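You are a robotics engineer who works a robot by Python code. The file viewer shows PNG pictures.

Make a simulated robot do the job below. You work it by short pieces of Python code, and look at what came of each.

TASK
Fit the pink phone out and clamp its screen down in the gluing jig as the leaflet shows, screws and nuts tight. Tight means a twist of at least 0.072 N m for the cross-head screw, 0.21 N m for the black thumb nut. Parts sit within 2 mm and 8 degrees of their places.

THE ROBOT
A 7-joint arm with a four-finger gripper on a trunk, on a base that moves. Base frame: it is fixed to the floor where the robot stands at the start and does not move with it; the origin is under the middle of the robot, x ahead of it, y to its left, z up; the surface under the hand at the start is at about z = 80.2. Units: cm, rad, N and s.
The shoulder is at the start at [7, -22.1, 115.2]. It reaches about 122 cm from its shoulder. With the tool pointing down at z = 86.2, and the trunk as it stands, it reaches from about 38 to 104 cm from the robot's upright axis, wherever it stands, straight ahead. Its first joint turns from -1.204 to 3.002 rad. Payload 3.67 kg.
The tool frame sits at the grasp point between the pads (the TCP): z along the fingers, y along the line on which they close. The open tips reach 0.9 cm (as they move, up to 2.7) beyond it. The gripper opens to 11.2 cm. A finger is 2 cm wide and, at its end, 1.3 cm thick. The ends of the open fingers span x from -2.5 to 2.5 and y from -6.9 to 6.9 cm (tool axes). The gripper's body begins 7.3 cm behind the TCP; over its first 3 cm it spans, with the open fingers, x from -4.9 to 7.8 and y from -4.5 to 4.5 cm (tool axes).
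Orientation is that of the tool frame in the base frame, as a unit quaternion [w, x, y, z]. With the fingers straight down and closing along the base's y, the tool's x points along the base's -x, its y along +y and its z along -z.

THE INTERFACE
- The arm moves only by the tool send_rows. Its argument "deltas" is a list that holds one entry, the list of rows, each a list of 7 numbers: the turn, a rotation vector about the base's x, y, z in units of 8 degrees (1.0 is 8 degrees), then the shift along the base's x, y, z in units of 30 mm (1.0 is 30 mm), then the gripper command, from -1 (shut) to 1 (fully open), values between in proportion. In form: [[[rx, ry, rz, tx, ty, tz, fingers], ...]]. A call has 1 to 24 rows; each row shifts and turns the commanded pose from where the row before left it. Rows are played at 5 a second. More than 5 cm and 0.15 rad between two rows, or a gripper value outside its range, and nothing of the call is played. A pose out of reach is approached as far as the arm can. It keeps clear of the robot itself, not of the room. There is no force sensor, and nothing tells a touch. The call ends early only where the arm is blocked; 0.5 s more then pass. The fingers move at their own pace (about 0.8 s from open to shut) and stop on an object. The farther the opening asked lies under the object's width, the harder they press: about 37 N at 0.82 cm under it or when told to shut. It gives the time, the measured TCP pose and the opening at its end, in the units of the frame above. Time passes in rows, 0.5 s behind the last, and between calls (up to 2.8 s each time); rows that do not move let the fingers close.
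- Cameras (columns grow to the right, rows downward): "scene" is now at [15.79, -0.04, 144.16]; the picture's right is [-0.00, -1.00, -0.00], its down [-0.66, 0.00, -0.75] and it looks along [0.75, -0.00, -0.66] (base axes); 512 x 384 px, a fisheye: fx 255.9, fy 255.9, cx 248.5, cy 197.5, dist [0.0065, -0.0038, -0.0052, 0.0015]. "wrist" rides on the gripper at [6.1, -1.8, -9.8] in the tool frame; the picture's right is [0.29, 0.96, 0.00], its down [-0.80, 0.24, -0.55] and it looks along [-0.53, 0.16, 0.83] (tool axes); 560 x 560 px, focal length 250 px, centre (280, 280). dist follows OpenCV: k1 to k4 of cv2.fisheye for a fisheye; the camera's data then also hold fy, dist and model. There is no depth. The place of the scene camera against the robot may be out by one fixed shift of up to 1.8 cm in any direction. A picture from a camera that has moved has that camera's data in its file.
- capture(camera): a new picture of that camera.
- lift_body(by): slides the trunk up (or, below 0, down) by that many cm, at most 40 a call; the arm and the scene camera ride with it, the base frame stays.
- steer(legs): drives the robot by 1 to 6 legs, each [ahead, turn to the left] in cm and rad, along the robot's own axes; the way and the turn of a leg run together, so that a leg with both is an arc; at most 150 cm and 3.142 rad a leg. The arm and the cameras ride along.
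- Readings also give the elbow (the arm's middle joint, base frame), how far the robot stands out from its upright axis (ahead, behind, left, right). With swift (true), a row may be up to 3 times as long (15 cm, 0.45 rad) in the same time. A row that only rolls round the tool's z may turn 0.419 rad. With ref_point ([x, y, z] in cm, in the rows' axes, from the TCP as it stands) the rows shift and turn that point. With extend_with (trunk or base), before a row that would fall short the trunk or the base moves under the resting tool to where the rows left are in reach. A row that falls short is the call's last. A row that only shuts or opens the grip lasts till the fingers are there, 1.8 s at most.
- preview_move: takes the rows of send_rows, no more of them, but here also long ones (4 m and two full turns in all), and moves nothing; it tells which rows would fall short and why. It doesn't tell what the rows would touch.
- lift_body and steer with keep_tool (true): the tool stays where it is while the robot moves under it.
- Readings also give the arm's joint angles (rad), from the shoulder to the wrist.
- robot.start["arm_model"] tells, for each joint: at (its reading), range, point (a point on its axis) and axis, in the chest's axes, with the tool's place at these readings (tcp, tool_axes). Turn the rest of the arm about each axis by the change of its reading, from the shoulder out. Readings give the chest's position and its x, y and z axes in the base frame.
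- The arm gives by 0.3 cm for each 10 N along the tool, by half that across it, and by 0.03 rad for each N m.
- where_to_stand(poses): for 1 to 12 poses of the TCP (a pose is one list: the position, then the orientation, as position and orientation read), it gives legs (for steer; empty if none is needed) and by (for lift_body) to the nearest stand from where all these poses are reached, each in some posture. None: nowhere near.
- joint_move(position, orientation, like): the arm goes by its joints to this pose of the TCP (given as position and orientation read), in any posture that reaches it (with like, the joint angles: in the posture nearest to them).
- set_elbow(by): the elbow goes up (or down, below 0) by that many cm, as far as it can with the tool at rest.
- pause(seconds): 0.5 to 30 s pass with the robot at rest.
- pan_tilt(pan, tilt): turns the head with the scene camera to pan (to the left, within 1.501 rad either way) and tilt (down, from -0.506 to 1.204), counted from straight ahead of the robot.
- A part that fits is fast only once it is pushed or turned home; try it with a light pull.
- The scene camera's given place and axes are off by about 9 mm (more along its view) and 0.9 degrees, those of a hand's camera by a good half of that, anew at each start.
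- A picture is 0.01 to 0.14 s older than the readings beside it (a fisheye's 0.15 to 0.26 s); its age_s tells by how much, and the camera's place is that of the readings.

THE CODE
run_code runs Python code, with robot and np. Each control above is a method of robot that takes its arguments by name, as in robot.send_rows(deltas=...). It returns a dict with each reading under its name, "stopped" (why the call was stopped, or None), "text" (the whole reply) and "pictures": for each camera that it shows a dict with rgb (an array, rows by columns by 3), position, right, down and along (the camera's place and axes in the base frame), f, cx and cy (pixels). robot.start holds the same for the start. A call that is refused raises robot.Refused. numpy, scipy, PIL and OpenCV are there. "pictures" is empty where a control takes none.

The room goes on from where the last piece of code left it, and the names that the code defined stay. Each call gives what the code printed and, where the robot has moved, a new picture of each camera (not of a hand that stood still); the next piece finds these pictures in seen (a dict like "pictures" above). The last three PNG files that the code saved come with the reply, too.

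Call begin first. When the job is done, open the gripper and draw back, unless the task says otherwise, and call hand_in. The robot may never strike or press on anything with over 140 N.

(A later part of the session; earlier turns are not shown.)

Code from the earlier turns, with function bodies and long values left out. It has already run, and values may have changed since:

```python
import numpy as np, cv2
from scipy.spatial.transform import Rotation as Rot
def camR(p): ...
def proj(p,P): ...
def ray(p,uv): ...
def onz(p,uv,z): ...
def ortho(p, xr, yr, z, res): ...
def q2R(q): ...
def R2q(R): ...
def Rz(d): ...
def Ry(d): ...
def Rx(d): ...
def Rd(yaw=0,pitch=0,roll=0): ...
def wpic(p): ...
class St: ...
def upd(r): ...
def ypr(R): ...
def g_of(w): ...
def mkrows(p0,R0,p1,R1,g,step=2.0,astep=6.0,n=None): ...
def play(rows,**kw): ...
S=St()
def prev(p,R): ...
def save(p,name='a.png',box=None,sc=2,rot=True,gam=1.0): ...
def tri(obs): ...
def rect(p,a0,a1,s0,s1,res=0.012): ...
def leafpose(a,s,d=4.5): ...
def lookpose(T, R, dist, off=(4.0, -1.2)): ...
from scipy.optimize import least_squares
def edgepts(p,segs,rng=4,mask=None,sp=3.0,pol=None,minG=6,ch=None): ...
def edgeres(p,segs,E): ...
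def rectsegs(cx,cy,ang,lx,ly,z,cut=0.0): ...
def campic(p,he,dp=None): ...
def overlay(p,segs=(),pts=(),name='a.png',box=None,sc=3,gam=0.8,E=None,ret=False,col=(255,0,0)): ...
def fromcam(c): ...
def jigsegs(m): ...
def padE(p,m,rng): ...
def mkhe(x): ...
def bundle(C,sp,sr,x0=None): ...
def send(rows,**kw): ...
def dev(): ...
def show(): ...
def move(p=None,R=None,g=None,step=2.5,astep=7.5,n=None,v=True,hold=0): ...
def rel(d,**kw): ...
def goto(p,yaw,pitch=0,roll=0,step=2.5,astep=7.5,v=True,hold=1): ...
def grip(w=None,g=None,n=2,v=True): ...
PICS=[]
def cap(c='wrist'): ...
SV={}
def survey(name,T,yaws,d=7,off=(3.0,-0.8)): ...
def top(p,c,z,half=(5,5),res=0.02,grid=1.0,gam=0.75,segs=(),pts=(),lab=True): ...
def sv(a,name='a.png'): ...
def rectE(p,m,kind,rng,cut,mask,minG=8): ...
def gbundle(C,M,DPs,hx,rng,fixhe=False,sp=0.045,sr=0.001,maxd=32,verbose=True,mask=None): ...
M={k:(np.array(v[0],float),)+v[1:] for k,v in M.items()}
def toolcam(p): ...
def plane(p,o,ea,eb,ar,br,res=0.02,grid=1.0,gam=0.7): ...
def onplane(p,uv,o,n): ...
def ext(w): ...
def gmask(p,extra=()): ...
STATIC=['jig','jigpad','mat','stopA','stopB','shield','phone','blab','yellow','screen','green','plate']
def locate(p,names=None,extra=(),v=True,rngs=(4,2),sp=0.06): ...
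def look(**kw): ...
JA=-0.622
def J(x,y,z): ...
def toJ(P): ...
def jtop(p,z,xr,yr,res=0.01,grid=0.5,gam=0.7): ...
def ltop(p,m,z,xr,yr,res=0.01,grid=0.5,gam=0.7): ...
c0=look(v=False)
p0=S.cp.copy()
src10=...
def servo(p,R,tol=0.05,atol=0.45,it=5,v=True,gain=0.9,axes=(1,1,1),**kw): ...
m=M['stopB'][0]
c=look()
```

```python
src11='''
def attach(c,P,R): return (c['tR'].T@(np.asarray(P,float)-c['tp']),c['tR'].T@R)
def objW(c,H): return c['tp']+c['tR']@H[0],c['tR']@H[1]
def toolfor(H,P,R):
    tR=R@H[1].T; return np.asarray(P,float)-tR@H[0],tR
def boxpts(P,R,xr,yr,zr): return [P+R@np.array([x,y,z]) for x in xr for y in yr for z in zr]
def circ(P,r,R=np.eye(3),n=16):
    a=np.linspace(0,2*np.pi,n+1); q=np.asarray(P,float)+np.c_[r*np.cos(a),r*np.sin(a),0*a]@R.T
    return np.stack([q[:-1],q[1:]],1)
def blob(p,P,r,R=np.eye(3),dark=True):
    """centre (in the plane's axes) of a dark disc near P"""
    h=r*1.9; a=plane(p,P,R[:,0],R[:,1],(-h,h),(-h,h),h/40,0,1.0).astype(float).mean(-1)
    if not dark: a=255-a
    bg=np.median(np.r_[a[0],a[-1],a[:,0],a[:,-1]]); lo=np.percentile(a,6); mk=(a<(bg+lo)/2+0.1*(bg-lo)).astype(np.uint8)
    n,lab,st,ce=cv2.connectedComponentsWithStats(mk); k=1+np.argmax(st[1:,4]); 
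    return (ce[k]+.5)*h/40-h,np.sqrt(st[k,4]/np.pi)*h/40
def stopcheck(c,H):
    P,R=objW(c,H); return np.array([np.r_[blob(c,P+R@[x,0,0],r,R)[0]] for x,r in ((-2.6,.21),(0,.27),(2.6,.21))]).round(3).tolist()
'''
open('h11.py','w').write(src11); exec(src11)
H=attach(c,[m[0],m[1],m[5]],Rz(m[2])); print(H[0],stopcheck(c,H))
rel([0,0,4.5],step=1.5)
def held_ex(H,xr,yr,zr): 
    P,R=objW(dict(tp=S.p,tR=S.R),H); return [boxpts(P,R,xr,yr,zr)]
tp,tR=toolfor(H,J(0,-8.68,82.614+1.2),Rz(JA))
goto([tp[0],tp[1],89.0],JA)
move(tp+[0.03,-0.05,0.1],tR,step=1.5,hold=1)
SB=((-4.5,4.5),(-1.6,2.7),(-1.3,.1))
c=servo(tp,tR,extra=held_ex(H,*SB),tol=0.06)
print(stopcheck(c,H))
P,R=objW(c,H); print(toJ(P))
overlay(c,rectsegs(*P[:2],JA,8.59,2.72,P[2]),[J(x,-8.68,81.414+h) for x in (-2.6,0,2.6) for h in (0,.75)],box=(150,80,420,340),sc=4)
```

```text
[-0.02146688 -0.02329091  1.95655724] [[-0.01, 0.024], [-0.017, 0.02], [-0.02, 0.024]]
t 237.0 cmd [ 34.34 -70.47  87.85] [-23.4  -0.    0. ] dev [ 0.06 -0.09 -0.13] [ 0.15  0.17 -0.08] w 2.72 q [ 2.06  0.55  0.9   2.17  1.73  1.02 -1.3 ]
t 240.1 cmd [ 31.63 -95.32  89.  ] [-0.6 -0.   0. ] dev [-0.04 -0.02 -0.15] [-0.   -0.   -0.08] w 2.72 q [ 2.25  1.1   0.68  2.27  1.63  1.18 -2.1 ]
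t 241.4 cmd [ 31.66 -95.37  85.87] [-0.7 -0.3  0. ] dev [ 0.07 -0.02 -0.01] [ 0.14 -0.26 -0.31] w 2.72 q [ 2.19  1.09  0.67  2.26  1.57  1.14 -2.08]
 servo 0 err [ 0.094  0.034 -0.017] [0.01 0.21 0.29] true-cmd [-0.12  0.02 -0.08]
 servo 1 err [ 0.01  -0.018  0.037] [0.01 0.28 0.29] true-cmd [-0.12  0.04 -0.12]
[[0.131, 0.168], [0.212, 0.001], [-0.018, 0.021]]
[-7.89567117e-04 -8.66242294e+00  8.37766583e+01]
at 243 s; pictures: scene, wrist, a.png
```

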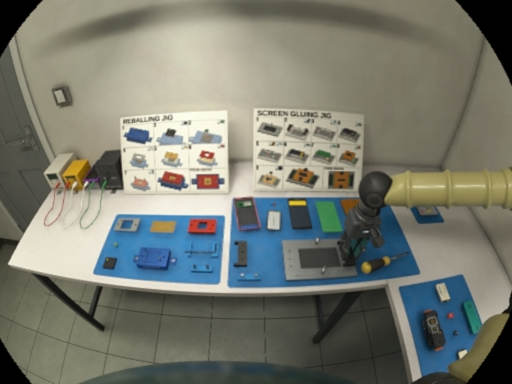

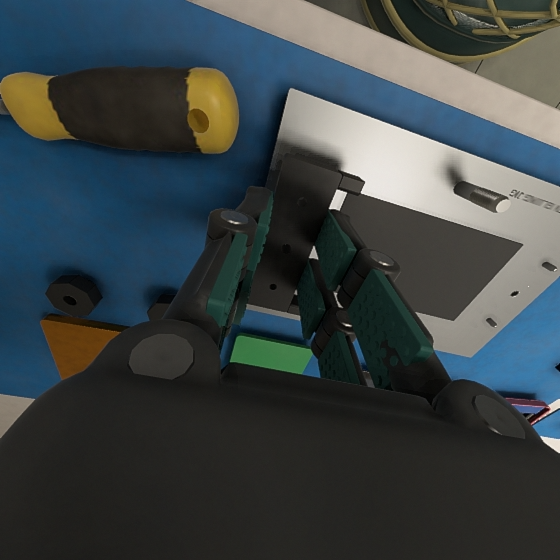

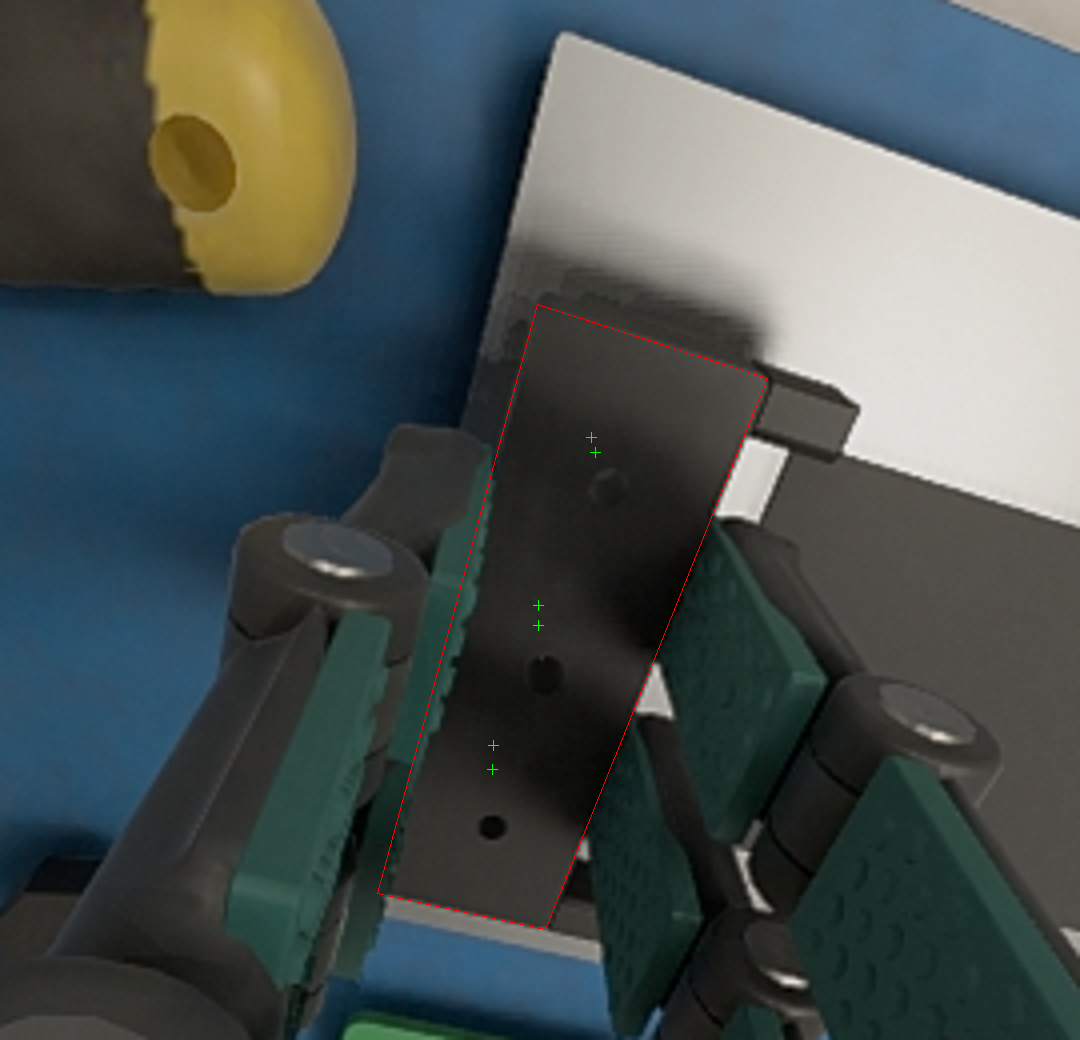

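```python
H=(H[0]+H[1]@np.array([-0.015,0.022,0]),H[1])
def report(H,box,**kw):
    c=look(v=False,extra=held_ex(H,*box),**kw); P,R=objW(c,H)
    print('obj',toJ(P).round(3),'ang',(Rot.from_matrix(Rz(-JA)@R).as_euler('ZYX',degrees=True)).round(2),'true-cmd',(c['tp']-S.cp).round(2),'w',S.w)
    return c
for dz in [0.35,0.3,0.3,0.25]:
    rel([0,-0.03 if dz==0.35 else 0,-dz],v=False,n=2,hold=1); c=report(H,SB)
    if (c['tp']-S.cp)[2]>0.15: break
P,R=objW(c,H)
overlay(c,rectsegs(*J(0,-8.68,0)[:2],JA,8.59,2.72,82.614),box=(150,80,420,340),sc=4)
```

```text
obj [-8.100e-02 -8.710e+00  8.342e+01] ang [-0.29 -0.25  0.07] true-cmd [-0.19 -0.   -0.13] w 2.72
obj [-3.1000e-02 -8.6470e+00  8.3186e+01] ang [-0.25 -0.22 -0.06] true-cmd [-0.14  0.06 -0.06] w 2.72
obj [-2.5000e-02 -8.6640e+00  8.2933e+01] ang [-0.24 -0.35 -0.07] true-cmd [-0.14  0.05 -0.02] w 2.72
obj [-1.7000e-02 -8.6550e+00  8.2659e+01] ang [-0.19 -0.22 -0.09] true-cmd [-0.12  0.06 -0.04] w 2.72
at 245 s; pictures: scene, wrist, a.png
```

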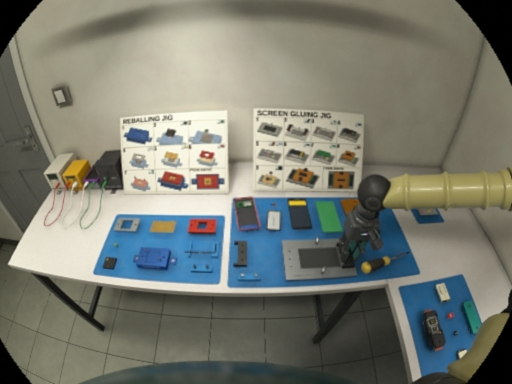

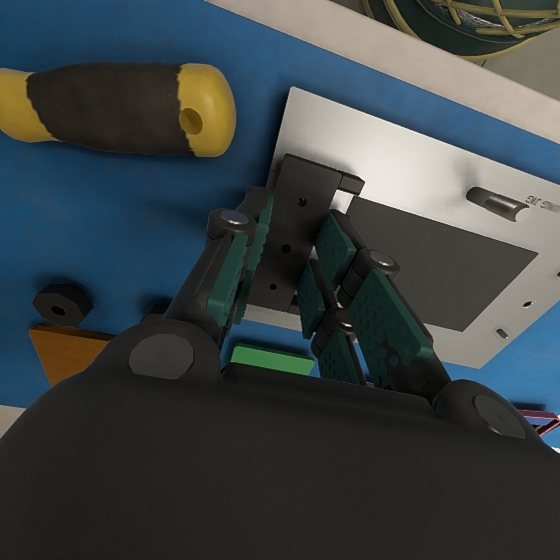

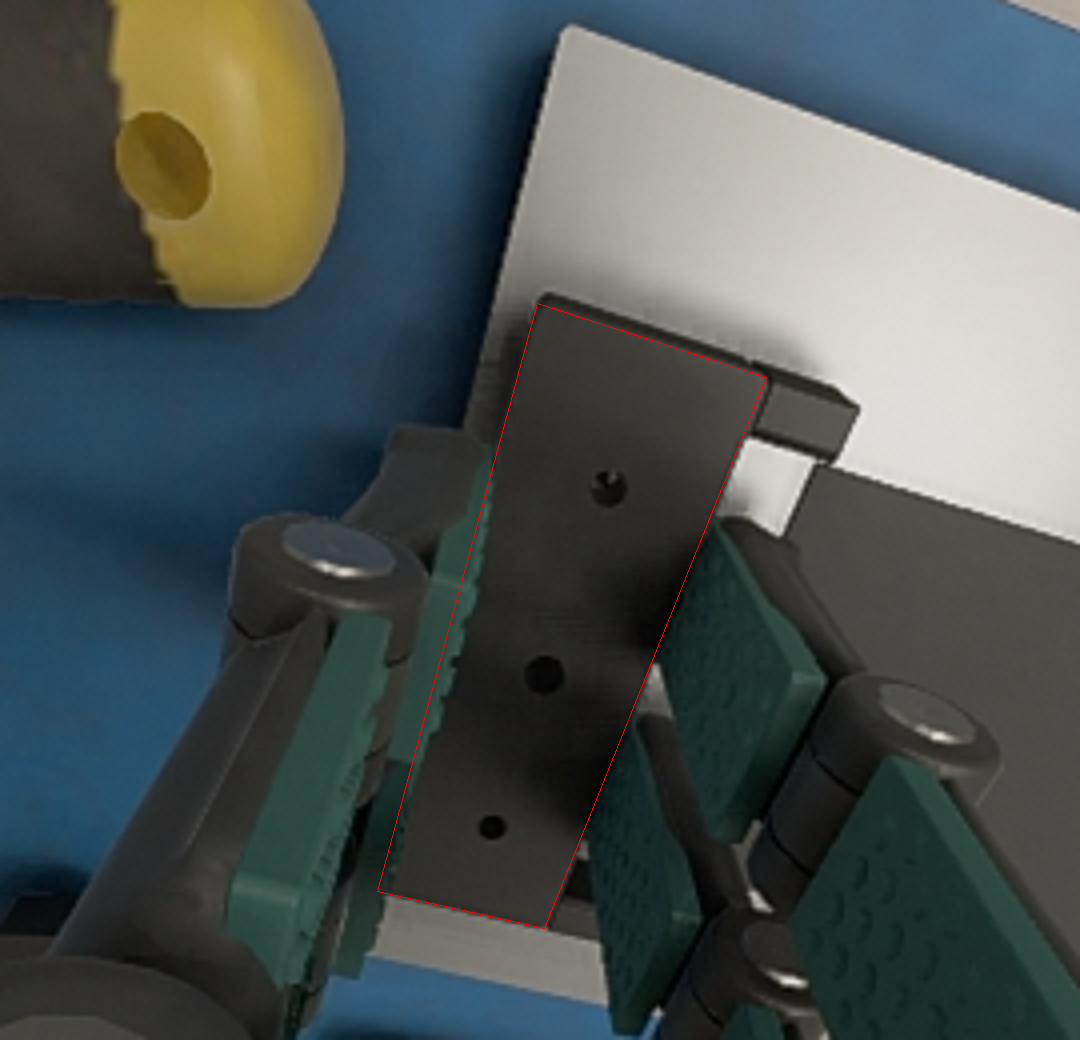

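```python
rel([0,0,-0.3],v=False,n=2,hold=1); c=report(H,SB)
rel([0,0,0.25],v=False,n=1,hold=1); c=report(H,SB)
grip(3.7,n=3)
rel([0,0,4],step=1.5,hold=1)
src12='''
def refit(name,pics,m,kind='solid',cut=.3,free=(0,1,2,5),rngs=(4,2),extra=(),v=True):
    m=np.array(m,float); free=list(free)
    for rng in rngs:
        obs=[(c,rectE(c,m,kind,rng,cut,gmask(c,extra),minG=5)) for c in pics]; m0=m.copy()
        def f(x):
            mm=m0.copy(); mm[free]=x; s=rectsegs(*mm); r=np.concatenate([edgeres(c,s,E) for c,E in obs])/0.5
            return np.r_[r/(1+r**2)**.5,(x-m0[free])/0.3]
        r=least_squares(f,m[free],x_scale=0.1); m[free]=r.x
    sd=np.sqrt(np.diag(np.linalg.inv(r.jac.T@r.jac)))
    if v: print(name,'jig xy z',toJ([m[0],m[1],m[5]]).round(3),'ang',round(m[2]-JA,2),'size',m[3:5].round(3),'sd',sd.round(3),'n',len(r.fun),'med',np.median(np.abs(r.fun)).round(2))
    M[name]=(m,kind,cut); return m
'''
open('h12.py','w').write(src12); exec(src12)
c=look()
refit('stopB',[c],[*J(0,-8.68,0)[:2],JA,8.59,2.716,82.614],kind='flat')
overlay(c,rectsegs(*M['stopB'][0]),box=(150,60,420,320),sc=4)
```

```text
obj [-8.0000e-03 -8.6370e+00  8.2568e+01] ang [-0.12 -0.11 -0.14] true-cmd [-0.11  0.08  0.17] w 2.72
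obj [-6.0000e-03 -8.6490e+00  8.2567e+01] ang [-0.06 -0.1  -0.1 ] true-cmd [-0.11  0.06 -0.08] w 2.72
t 247.6 cmd [ 31.75 -95.37  84.61] [-0.7 -0.3  0. ] dev [-0.12 -0.07 -0.06] [-0.   -0.05 -0.05] w 3.68 q [ 2.17  1.08  0.66  2.26  1.56  1.12 -2.07]
t 248.8 cmd [ 31.75 -95.37  88.61] [-0.7 -0.3  0. ] dev [-0.11 -0.   -0.2 ] [-0.   -0.05 -0.05] w 3.68 q [ 2.24  1.1   0.68  2.27  1.62  1.18 -2.1 ]
loc 96 tp [ 31.594 -95.291  88.397] -cmd [-0.151  0.08  -0.209] [-0.02 -0.05 -0.07] -read [-0.03 -0.01 -0.01] n 304 med 0.09 sd [0.005 0.016 0.013]
stopB jig xy z [-0.114 -8.708 82.732] ang 0.03 size [8.59  2.716] sd [0.009 0.009 0.131 0.035] n 70 med 0.09
at 249 s; pictures: scene, wrist, a.png
```

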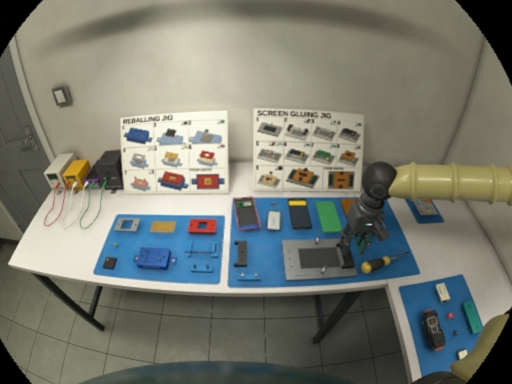

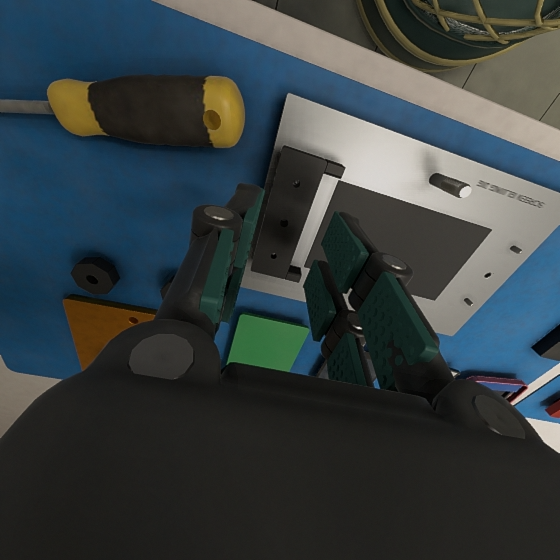

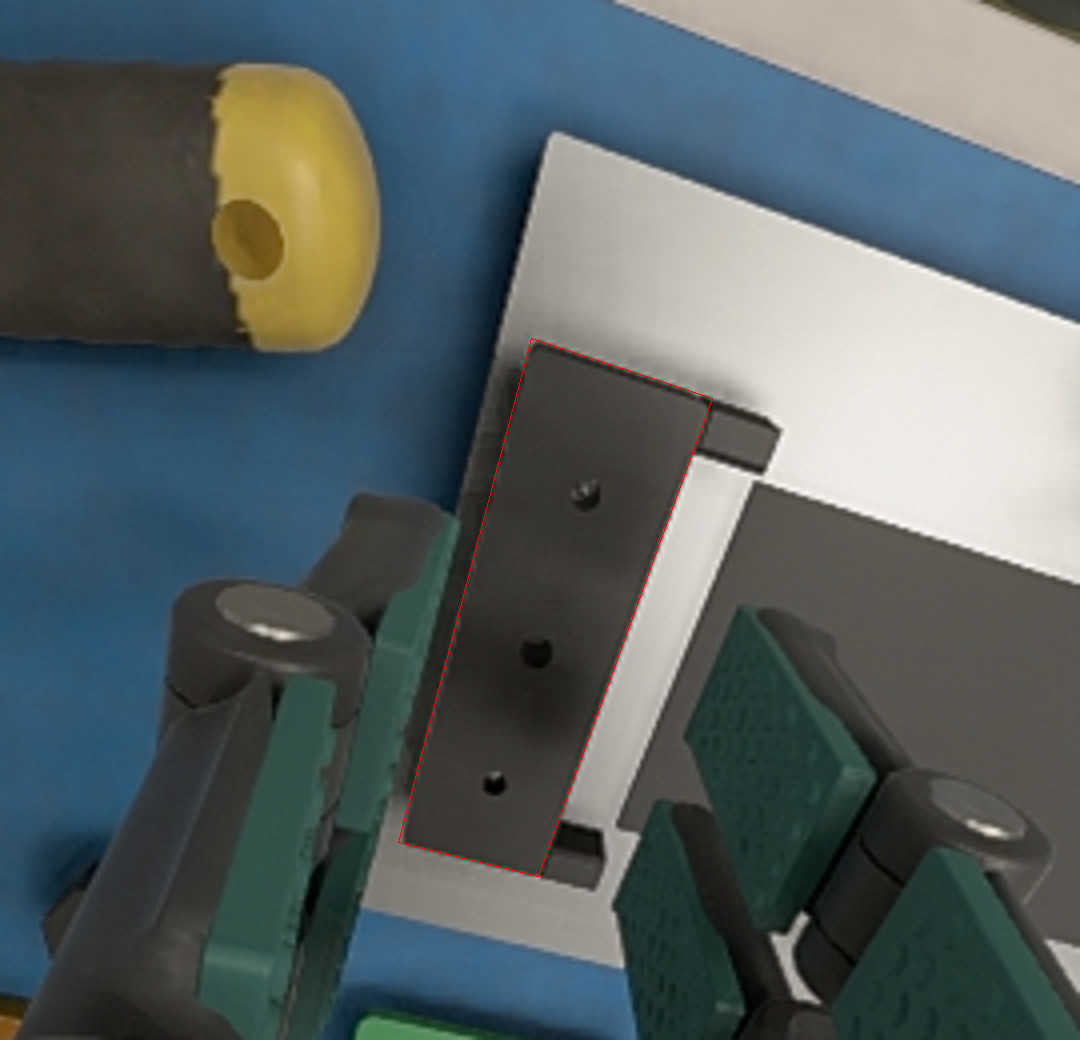

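```python
M['stopB']=(np.array([*J(0,-8.68,0)[:2],JA,8.59,2.716,82.60]),'solid',.3)
m=M['stopA'][0]
goto([m[0],m[1],88.6],m[2],hold=0)
move([m[0]+.1,m[1]-.06,85.3],Rd(m[2]),step=1.2,hold=1)
c=servo([m[0],m[1],85.3],Rd(m[2]),tol=0.12)
rel([0,0,-2.05],step=0.8,hold=1)
c=servo([m[0],m[1],83.25],Rd(m[2]),tol=0.08)
grip(2.3,n=3)
STATIC.remove('stopA')
c=look(); H=attach(c,[m[0],m[1],m[5]],Rz(m[2])); print(H[0],stopcheck(c,H))
overlay(c,rectsegs(*m),box=(150,80,420,340),sc=3)
```

```text
t 251.9 cmd [ 34.48 -64.22  88.6 ] [-0.6 -0.   0. ] dev [-0.1  -0.04 -0.06] [-0.18  0.37 -0.35] w 3.68 q [ 2.03  0.44  0.97  2.11  1.76  1.04 -1.62]
t 252.9 cmd [ 34.58 -64.28  85.3 ] [-0.6 -0.   0. ] dev [-0.07  0.18 -0.11] [-0.08  0.31 -0.2 ] w 3.68 q [ 1.99  0.42  0.94  2.1   1.71  1.01 -1.61]
 servo 0 err [-0.061 -0.15   0.077] [ 0.15 -0.36  0.19] true-cmd [-0.04  0.21 -0.08]
 servo 1 err [0.074 0.127 0.017] [ 0.09 -0.18  0.22] true-cmd [-0.12  0.07 -0.09]
 servo 2 err [ 0.019 -0.014  0.048] [ 0.1  -0.26  0.19] true-cmd [-0.13  0.1  -0.13]
t 255.0 cmd [ 34.59 -64.3   83.33] [-0.6 -0.   0. ] dev [-0.1   0.15 -0.13] [-0.08  0.31 -0.2 ] w 3.68 q [ 1.96  0.41  0.92  2.1   1.68  0.99 -1.59]
 servo 0 err [ 0.038 -0.094  0.054] [ 0.16 -0.28  0.2 ] true-cmd [-0.15  0.18 -0.14]
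 servo 1 err [-0.063  0.072 -0.051] [ 0.13 -0.26  0.23] true-cmd [-0.08  0.09 -0.08]
t 257.1 cmd [ 34.62 -64.38  83.38] [-0.6 -0.   0. ] dev [-0.06  0.17  0.04] [ 0.02  0.26 -0.2 ] w 2.72 q [ 1.96  0.41  0.92  2.1   1.68  0.99 -1.59]
loc 102 tp [ 34.521 -64.254  83.371] -cmd [-0.1    0.129 -0.012] [ 0.02  0.26 -0.2 ] -read [-0.04 -0.07 -0.07] n 75 med 0.1 sd [0.02  0.012 0.022]
[0.03672317 0.03648321 1.98517179] [[0.062, -0.039], [0.05, -0.038], [0.051, -0.041]]
at 257 s; pictures: scene, wrist, a.png
```

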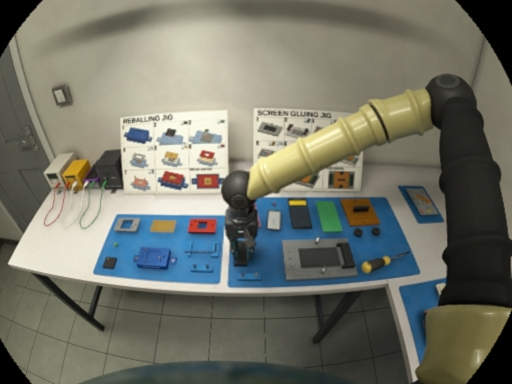

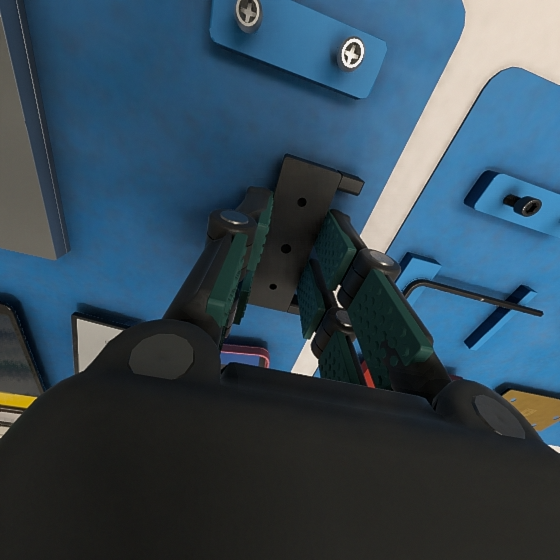

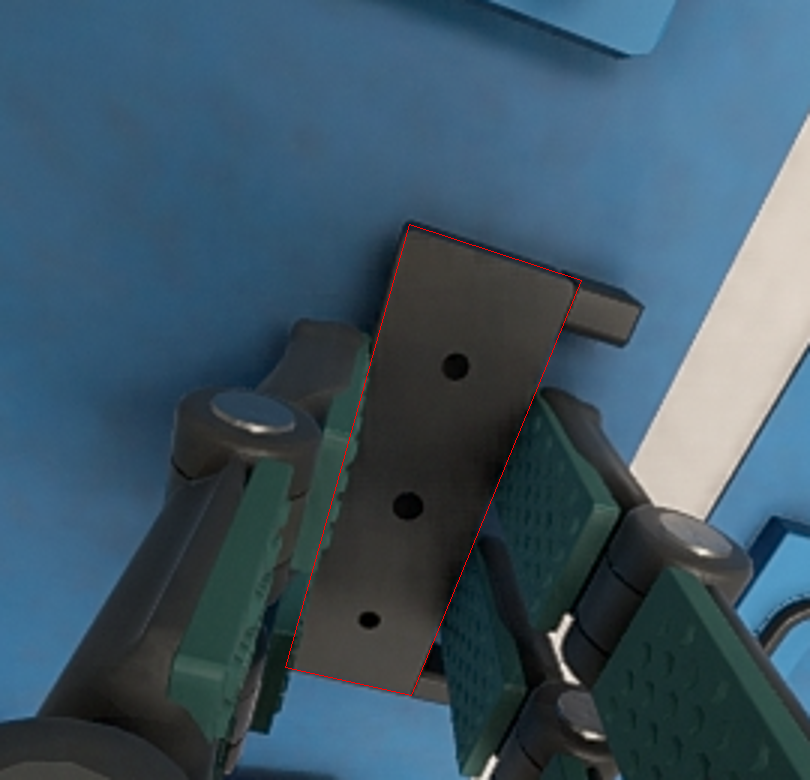

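```python
H=(H[0]+H[1]@np.array([0.054,-0.039,0]),H[1])
rel([0,0,5.5],step=1.5)
tp,tR=toolfor(H,J(0,8.68,82.60+1.15),Rz(JA+180))
goto([tp[0],tp[1],89.0],JA-180)
move(tp+[0.0,0.05,0.1],tR,step=1.5,hold=1)
c=servo(tp,tR,extra=held_ex(H,*SB),tol=0.05)
print(stopcheck(c,H)); c=report(H,SB)
P,R=objW(c,H)
overlay(c,rectsegs(*P[:2],JA,8.59,2.72,P[2]),box=(150,80,420,340),sc=3)
```

```text
t 258.4 cmd [ 34.62 -64.38  88.88] [-0.6 -0.   0. ] dev [-0.12 -0.07  0.07] [ 0.02  0.26 -0.3 ] w 2.72 q [ 2.03  0.44  0.97  2.11  1.77  1.04 -1.64]
t 264.2 cmd [ 31.84 -77.99  89.  ] [179.4  -0.    0. ] dev [-0.09  0.07 -0.22] [-0.06 -0.1  -0.02] w 2.72 q [2.31 0.53 0.59 2.27 1.81 0.8  1.34]
t 266.0 cmd [ 31.84 -77.94  85.83] [179.2  -0.3   0. ] dev [ 0.02 -0.1  -0.22] [ 0.04 -0.15  0.02] w 2.72 q [2.26 0.51 0.56 2.26 1.73 0.75 1.4 ]
 servo 0 err [ 0.096 -0.049  0.124] [-0.07  0.12  0.07] true-cmd [-0.1  -0.   -0.22]
 servo 1 err [0.033 0.001 0.03 ] [-0.08  0.1   0.08] true-cmd [-0.12 -0.01 -0.24]
[[0.015, 0.004], [-0.11, -0.145], [-0.001, -0.004]]
obj [-2.9000e-02  8.6760e+00  8.3715e+01] ang [ 1.7992e+02  1.0000e-01 -8.0000e-02] true-cmd [-0.12 -0.01 -0.25] w 2.72
at 267 s; pictures: scene, wrist, a.png
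```

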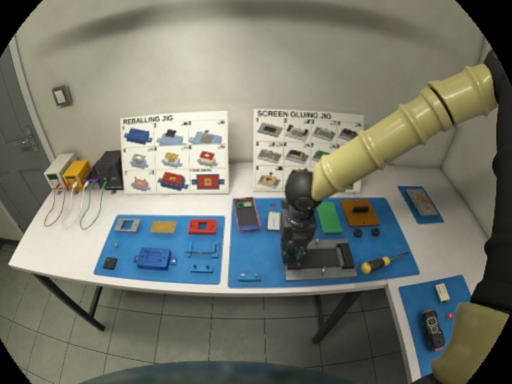

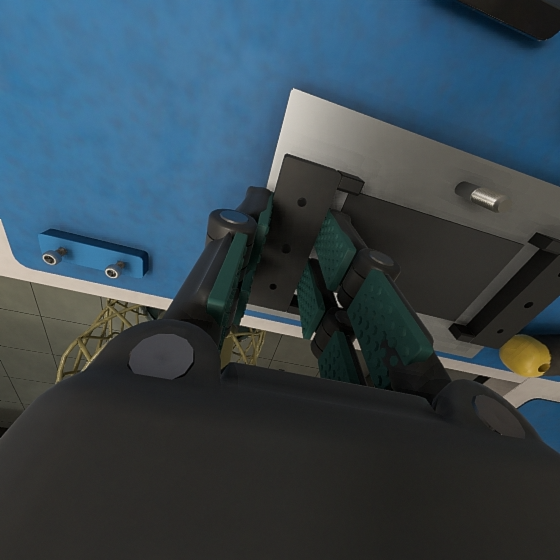

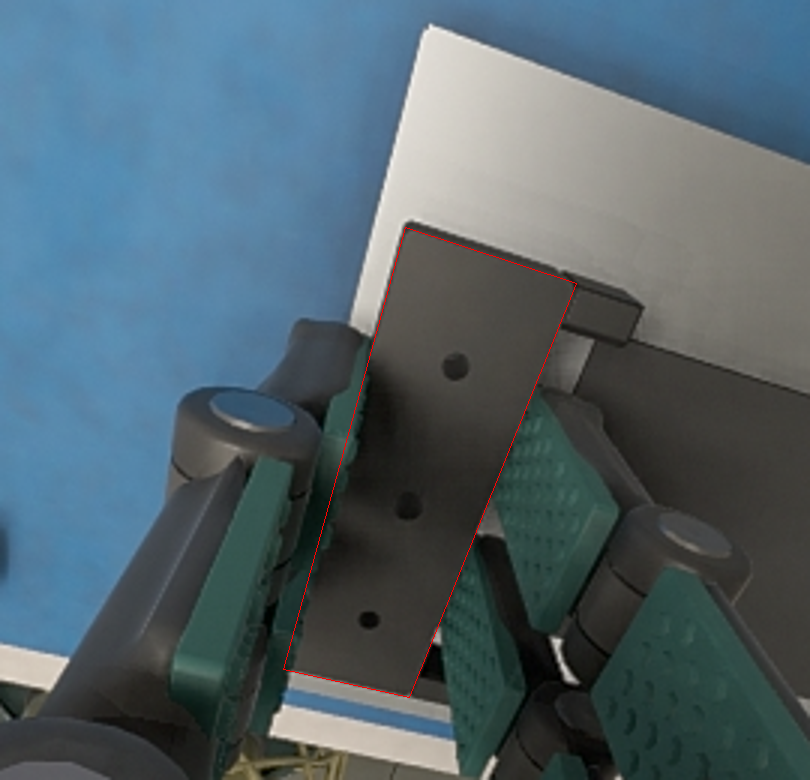

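```python
for dz in [0.33,0.3,0.3,0.25,0.3]:
    rel([0,0,-dz],v=False,n=2,hold=1); c=report(H,SB)
    if (c['tp']-S.cp)[2]>0.05: break
overlay(c,rectsegs(*J(0,8.68,0)[:2],JA,8.59,2.72,82.6),box=(150,80,420,340),sc=3)
```

```text
obj [-6.00e-03  8.82e+00  8.35e+01] ang [ 1.7991e+02  1.8000e-01 -6.0000e-02] true-cmd [-0.1   0.13 -0.13] w 2.72
obj [-1.1000e-02  8.7190e+00  8.3172e+01] ang [ 1.7995e+02  1.8000e-01 -4.0000e-02] true-cmd [-0.1   0.03 -0.16] w 2.72
obj [4.0000e-03 8.7740e+00 8.2862e+01] ang [1.7998e+02 7.0000e-02 2.5000e-01] true-cmd [-0.08  0.1  -0.17] w 2.72
obj [ 0.     8.757 82.614] ang [1.7997e+02 6.0000e-02 1.9000e-01] true-cmd [-0.09  0.08 -0.17] w 2.72
obj [1.0000e-03 8.7290e+00 8.2601e+01] ang [ 1.7994e+02 -0.0000e+00  3.0000e-02] true-cmd [-0.08  0.04  0.12] w 2.72
at 271 s; pictures: scene, wrist, a.png
```

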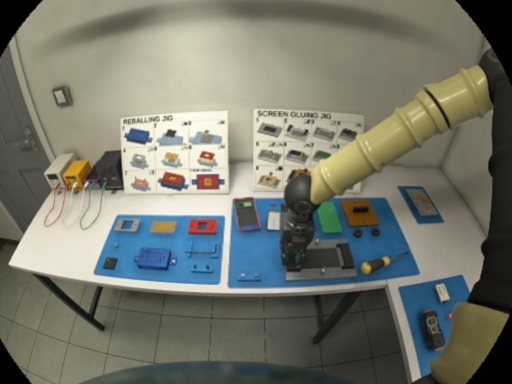

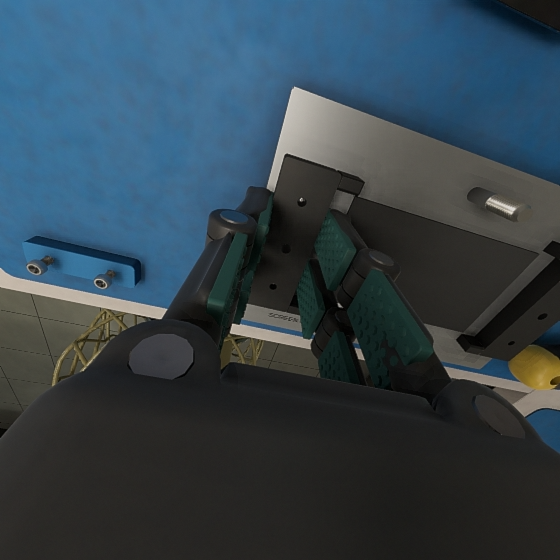

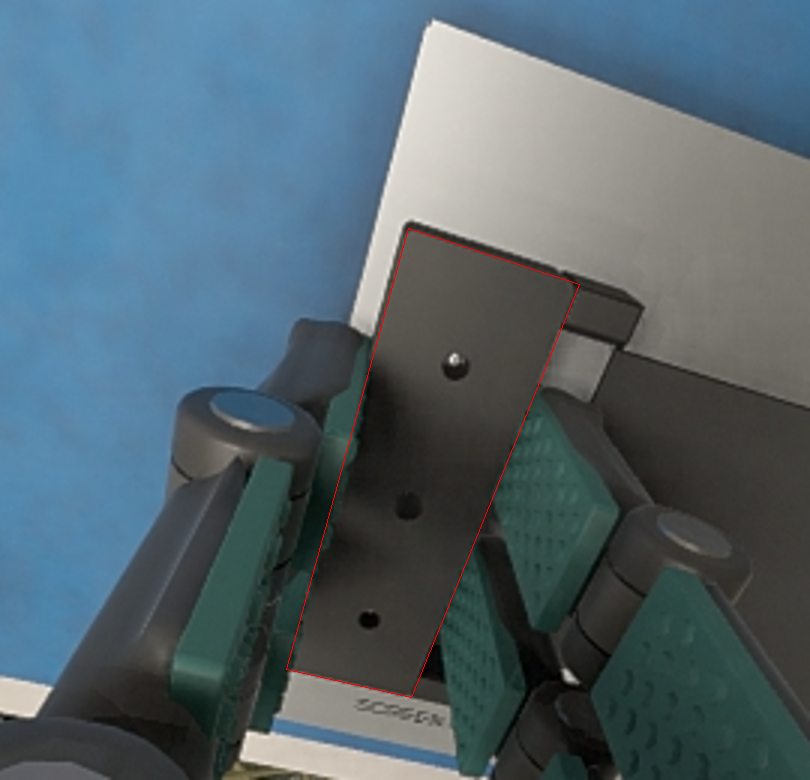

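```python
rel([0,0,0.25],v=False,n=1,hold=1); grip(3.7,n=3)
rel([0,0,4.5],step=1.5); grip(11.2)
V=[]
for T,yaw,d in [(J(0,4,82.6),-180,8),(J(0,-4,82.6),-180,8),(J(0,-6,82.6),-90,6),(J(0,8,82.6),-90,6)]:
    goto(lookpose(T,Rd(yaw),d,(3,-.8)),yaw,hold=2,v=False); V.append(look())
refit('stopA',V,[*J(0,8.68,0)[:2],JA,8.59,2.716,82.6]); refit('stopB',V,[*J(0,-8.68,0)[:2],JA,8.59,2.716,82.6])
STATIC+=['stopA','stopB']
SC=[]
for pp,yaw,pi in [((26.5,-65.0,85.2),-90,0),((24.5,-66.2,85.2),-180,0),((29.5,-66.2,85.2),-180,25)]:
    goto(np.array(pp)+[0,0,3],yaw,pi,v=False,hold=0); goto(pp,yaw,pi,hold=2,v=False); SC.append(look())
save(np.hstack([c['rgb'][60:360,130:430] for c in SC]),sc=2,rot=True)
```

```text
t 272.5 cmd [ 31.92 -77.98  84.72] [179.2  -0.3   0. ] dev [-0.15 -0.04 -0.19] [-0.1   0.07  0.02] w 3.65 q [2.24 0.5  0.56 2.26 1.71 0.74 1.4 ]
t 273.6 cmd [ 31.92 -77.98  89.22] [179.2  -0.3   0. ] dev [ 0.05  0.09 -0.18] [-0.1   0.07  0.02] w 3.65 q [2.31 0.53 0.59 2.27 1.81 0.8  1.34]
t 274.7 cmd [ 31.92 -77.98  89.22] [179.2  -0.3   0. ] dev [-0.07  0.1  -0.25] [0.06 0.11 0.02] w 11.16 q [2.31 0.53 0.59 2.27 1.81 0.8  1.34]
loc 111 tp [ 28.483 -83.477  90.307] -cmd [-0.296 -0.011 -0.293] [ 0.07 -0.34 -0.31] -read [0.   0.   0.09] n 457 med 0.12 sd [0.005 0.006 0.005]
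loc 112 tp [ 28.723 -91.33   90.34 ] -cmd [ 0.031  0.135 -0.26 ] [ 0.11 -0.3  -0.28] -read [ 0.06 -0.02 -0.01] n 415 med 0.13 sd [0.005 0.006 0.005]
loc 113 tp [ 32.338 -95.603  88.337] -cmd [-0.133  0.062 -0.263] [ 0.3   0.02 -0.23] -read [-0.04  0.04 -0.07] n 389 med 0.11 sd [0.004 0.005 0.006]
loc 114 tp [ 32.721 -81.526  88.354] -cmd [ 0.098  0.139 -0.246] [ 0.16 -0.01 -0.27] -read [0.03 0.   0.02] n 309 med 0.14 sd [0.004 0.007 0.005]
stopA jig xy z [-1.1000e-02  8.7130e+00  8.2603e+01] ang 0.03 size [8.59  2.716] sd [0.004 0.004 0.074 0.007] n 195 med 0.26
stopB jig xy z [-1.4000e-02 -8.6690e+00  8.2574e+01] ang -0.01 size [8.59  2.716] sd [0.004 0.009 0.092 0.015] n 164 med 0.09
loc 115 tp [ 26.499 -64.967  84.982] -cmd [-0.001  0.033 -0.218] [ 0.23 -0.01 -0.25] -read [ 0.04 -0.   -0.  ] n 43 med 0.13 sd [0.006 0.03  0.03 ]
loc 116 tp [ 24.515 -66.229  85.014] -cmd [ 0.015 -0.029 -0.186] [-0.02  0.03  0.  ] -read [-0.04  0.    0.01] n 97 med 0.12 sd [0.009 0.024 0.019]
loc 117 tp [ 29.536 -66.119  84.913] -cmd [ 0.036  0.081 -0.287] [-0.17  0.16 -0.3 ] -read [ 0.01 -0.   -0.02] n 62 med 0.16 sd [0.024 0.03  0.018]
at 292 s; pictures: scene, wrist, a.png
```

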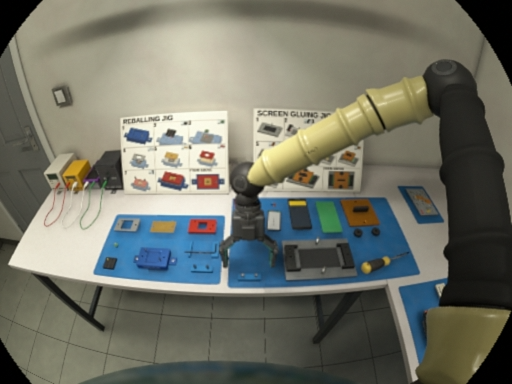

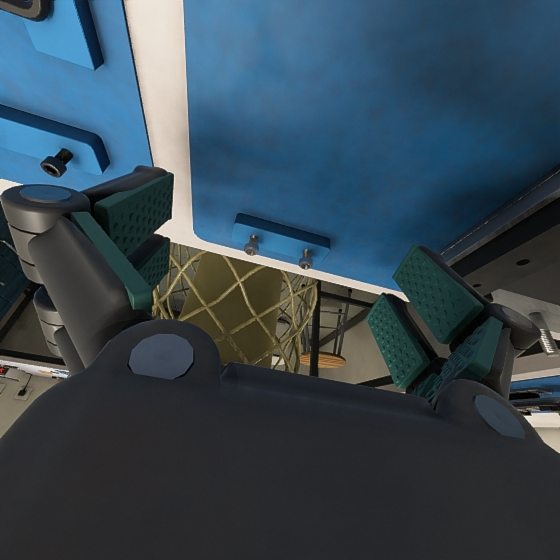

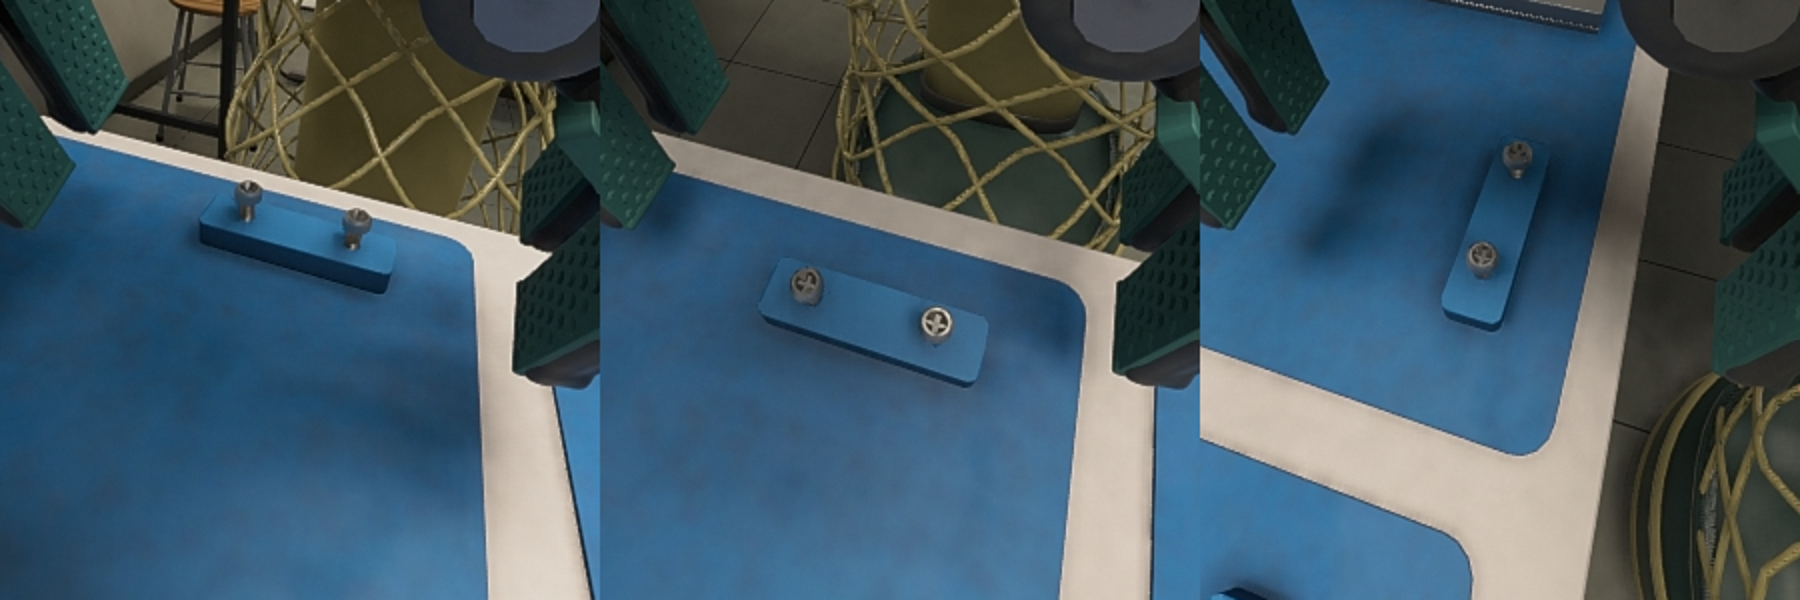

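```python
hp=[SV['screws'][0],SV['screws'][1],SV['screws'][2],SV['stops'][0],SV['stops'][1],SV['stops'][2],PICS[87],PICS[102]]+SC
refit('holder',hp,[26.57,-66.15,-.6,1.85,6.3,81.2],cut=.4,free=range(6),rngs=(5,3,2))
print(M['holder'][0])
z=82.4
t=[np.vstack([top(c,(26.6,y),z,(0.9,0.9),0.009,0.5,lab=False) for y in (-64.25,-68.05)]) for c in hp[:9]]
sv(np.hstack(t))
sv(np.hstack([plane(SC[2],[26.6,0,0],[0,1,0],[0,0,-1],(-69,-63),(-83.2,-80.2),0.006,0.5)]),'b.png')
```

```text
holder jig xy z [-5.496 20.496 81.089] ang -0.3 size [1.793 6.348] sd [0.002 0.003 0.059 0.007 0.008 0.01 ] n 421 med 0.24
[ 26.46282772 -66.11063937  -0.92061569   1.79347802   6.34787263
  81.08894698]
at 292 s; pictures: a.png, b.png
```

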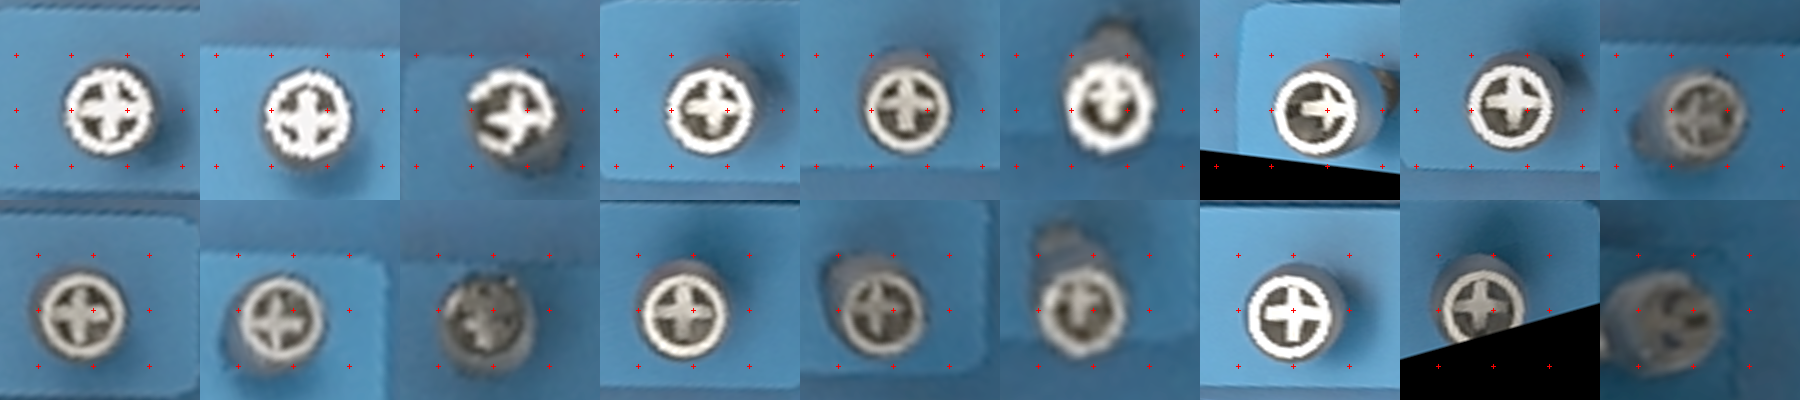

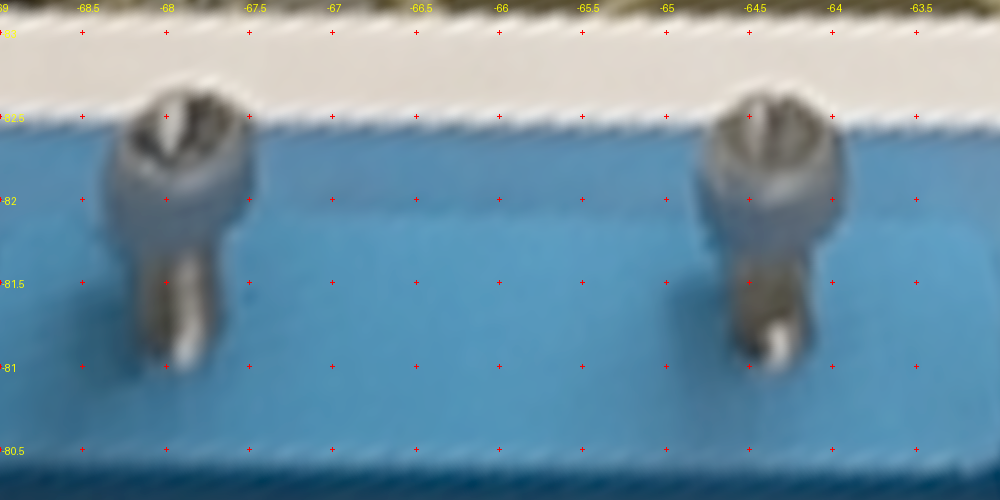

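```python
STATIC.append('holder')
SP=[np.array([26.46,-67.91,82.40]),np.array([26.50,-64.35,82.40])]
def ringfit(pics,P,r,free=(0,1,2),rng=2.0,ch=None,R=np.eye(3),v=True,fr=False):
    P=np.array(P,float); free=list(free)
    for k in (rng,1.5):
        obs=[(c,edgepts(c,circ(P,r,R,20),k,None,sp=2,ch=ch,minG=8)) for c in pics]; P0=P.copy()
        def f(x):
            Q=P0.copy(); Q[free]=x[:len(free)]; s=circ(Q,x[-1],R,20); e=np.concatenate([edgeres(c,s,E) for c,E in obs])/0.5
            return np.r_[e/(1+e**2)**.5,(x[-1]-r)/(0.1 if fr else 0.001)]
        o=least_squares(f,np.r_[P[free],r],x_scale=0.05); P[free]=o.x[:-1]; r=o.x[-1]
    if v: print('ring',P.round(3),round(r,3),len(o.fun),np.median(np.abs(o.fun)).round(2))
    return P
for i in range(2): SP[i]=ringfit(hp[:8],SP[i],0.39,ch=[.33,.33,.33],fr=True)
GX=1.8
R=Rd(JA); tp=SP[0]-R@np.array([GX,0,0]); 
goto([tp[0],tp[1],90],JA,0,hold=0); grip(1.9)
tp[2]=81.85+2.65+1.2
move(tp+[0.05,-.06,0.2],R,step=1.2,hold=1)
c=servo(tp,R,tol=0.06)
overlay(c,circ(SP[0],.39),box=(220,140,380,300),sc=6)
```

```text
ring [ 26.416 -67.935  82.535] 0.354 133 0.62
ring [ 26.514 -64.416  82.586] 0.346 115 0.62
t 298.6 cmd [ 28.22 -67.95  90.  ] [-0.6  0.  -0. ] dev [-0.04  0.12 -0.22] [ 0.1  -0.06 -0.28] w 11.16 q [ 2.06  0.53  0.97  2.28  1.69  1.06 -1.53]
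t 299.7 cmd [ 28.22 -67.95  90.  ] [-0.6  0.  -0. ] dev [ 0.07  0.16 -0.16] [ 0.22  0.14 -0.18] w 1.91 q [ 2.06  0.53  0.97  2.28  1.69  1.05 -1.53]
t 301.0 cmd [ 28.27 -68.01  85.9 ] [-0.6 -0.   0. ] dev [-0.1   0.07 -0.44] [ 0.22  0.14 -0.18] w 1.91 q [ 2.    0.51  0.93  2.27  1.61  1.01 -1.49]
 servo 0 err [ 0.021 -0.048  0.102] [-0.19 -0.11  0.11] true-cmd [-0.07  0.11 -0.3 ]
 servo 1 err [-0.043  0.032 -0.115] [-0.23 -0.11  0.1 ] true-cmd [-0.03  0.07 -0.18]
 servo 2 err [-0.07  -0.056  0.011] [-0.18 -0.09  0.18] true-cmd [ 0.04  0.13 -0.2 ]
 servo 3 err [ 0.038  0.047 -0.055] [-0.18 -0.07  0.14] true-cmd [-0.    0.08 -0.14]
at 304 s; pictures: scene, wrist, a.png
```

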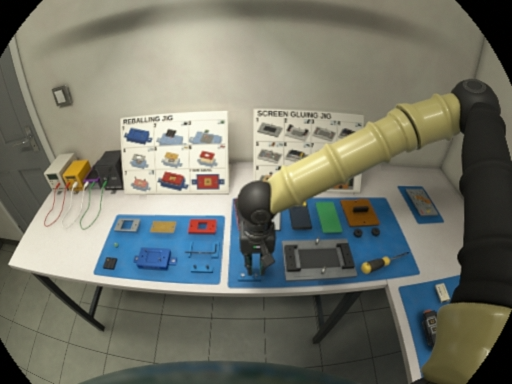

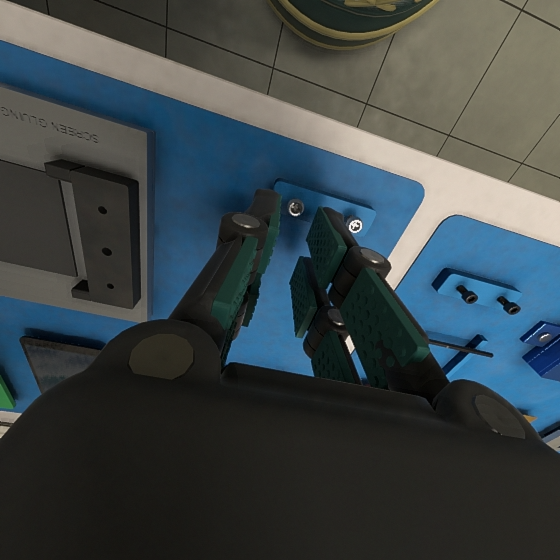

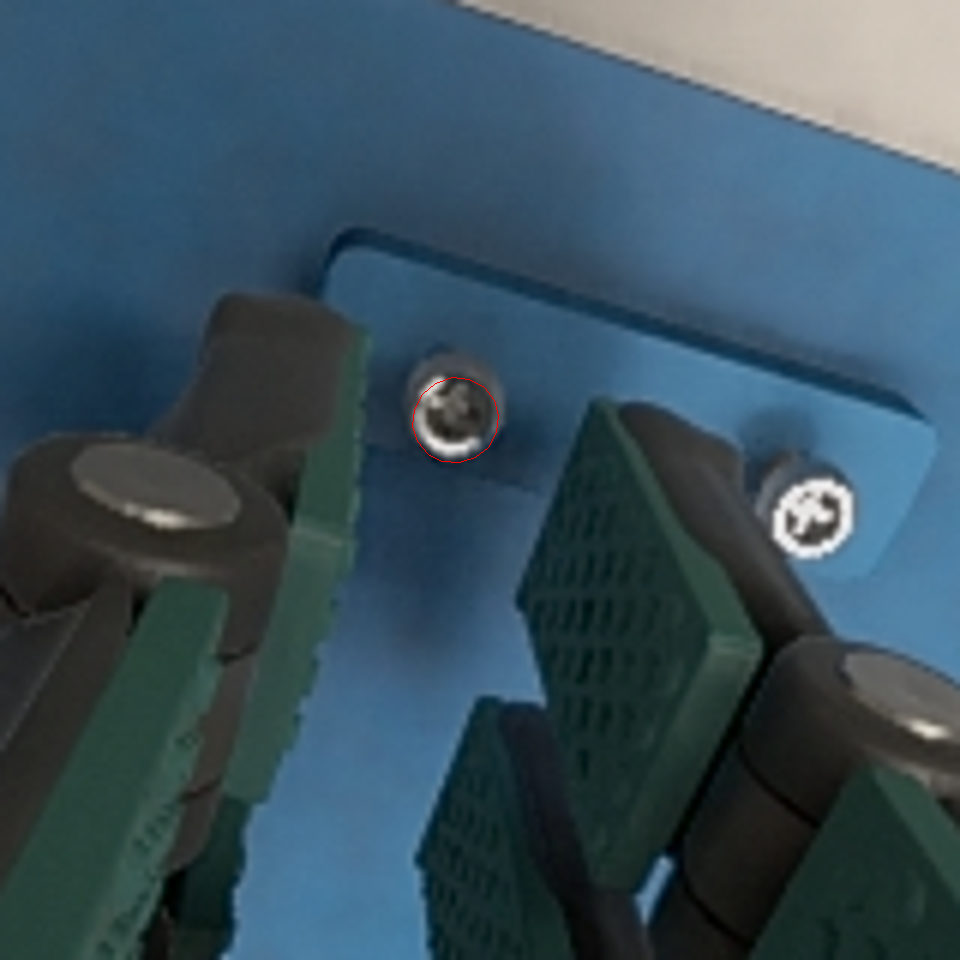

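```python
SP=[np.array([26.46,-67.91,82.40]),np.array([26.50,-64.35,82.40])]
a1=overlay(c,np.concatenate([circ(SP[0],.39),circ(SP[1],.39)]),box=(250,170,380,260),sc=6,ret=True)
tp=SP[0]-R@np.array([GX,0,0]); tp[2]=81.8+2.65
move(S.cp+(tp-c['tp']),step=0.6,hold=1)
c=servo(tp,R,tol=0.06)
a2=overlay(c,circ(SP[0],.39),box=(250,170,380,260),sc=6,ret=True)
grip(0.55,n=3)
c=look()
a3=overlay(c,circ(SP[0],.39),box=(250,170,380,260),sc=6,ret=True)
sv(np.hstack([a2,a3]),'b.png'); sv(a1)
```

```text
t 305.3 cmd [ 28.26 -68.01  84.59] [-0.6 -0.   0. ] dev [ 0.05  0.02 -0.4 ] [ 0.22  0.14 -0.18] w 1.91 q [ 1.98  0.51  0.92  2.27  1.58  1.01 -1.48]
 servo 0 err [0.033 0.071 0.088] [-0.25 -0.08  0.15] true-cmd [-0.04  0.01 -0.23]
 servo 1 err [ 0.022 -0.075  0.026] [-0.24 -0.06  0.15] true-cmd [-0.06  0.09 -0.25]
 servo 2 err [-0.023 -0.02  -0.024] [-0.18 -0.08  0.18] true-cmd [-0.03  0.1  -0.22]
t 308.5 cmd [ 28.31 -68.01  84.7 ] [-0.6 -0.   0. ] dev [-0.12  0.02 -0.23] [ 0.27  0.24 -0.18] w 0.86 q [ 1.98  0.51  0.92  2.27  1.59  1.01 -1.48]
loc 125 tp [ 28.197 -67.952  84.487] -cmd [-0.118  0.059 -0.209] [ 0.25  0.11 -0.19] -read [ 0.06 -0.02  0.01] n 82 med 0.17 sd [0.015 0.007 0.007]
at 309 s; pictures: scene, wrist, b.png, a.png
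```

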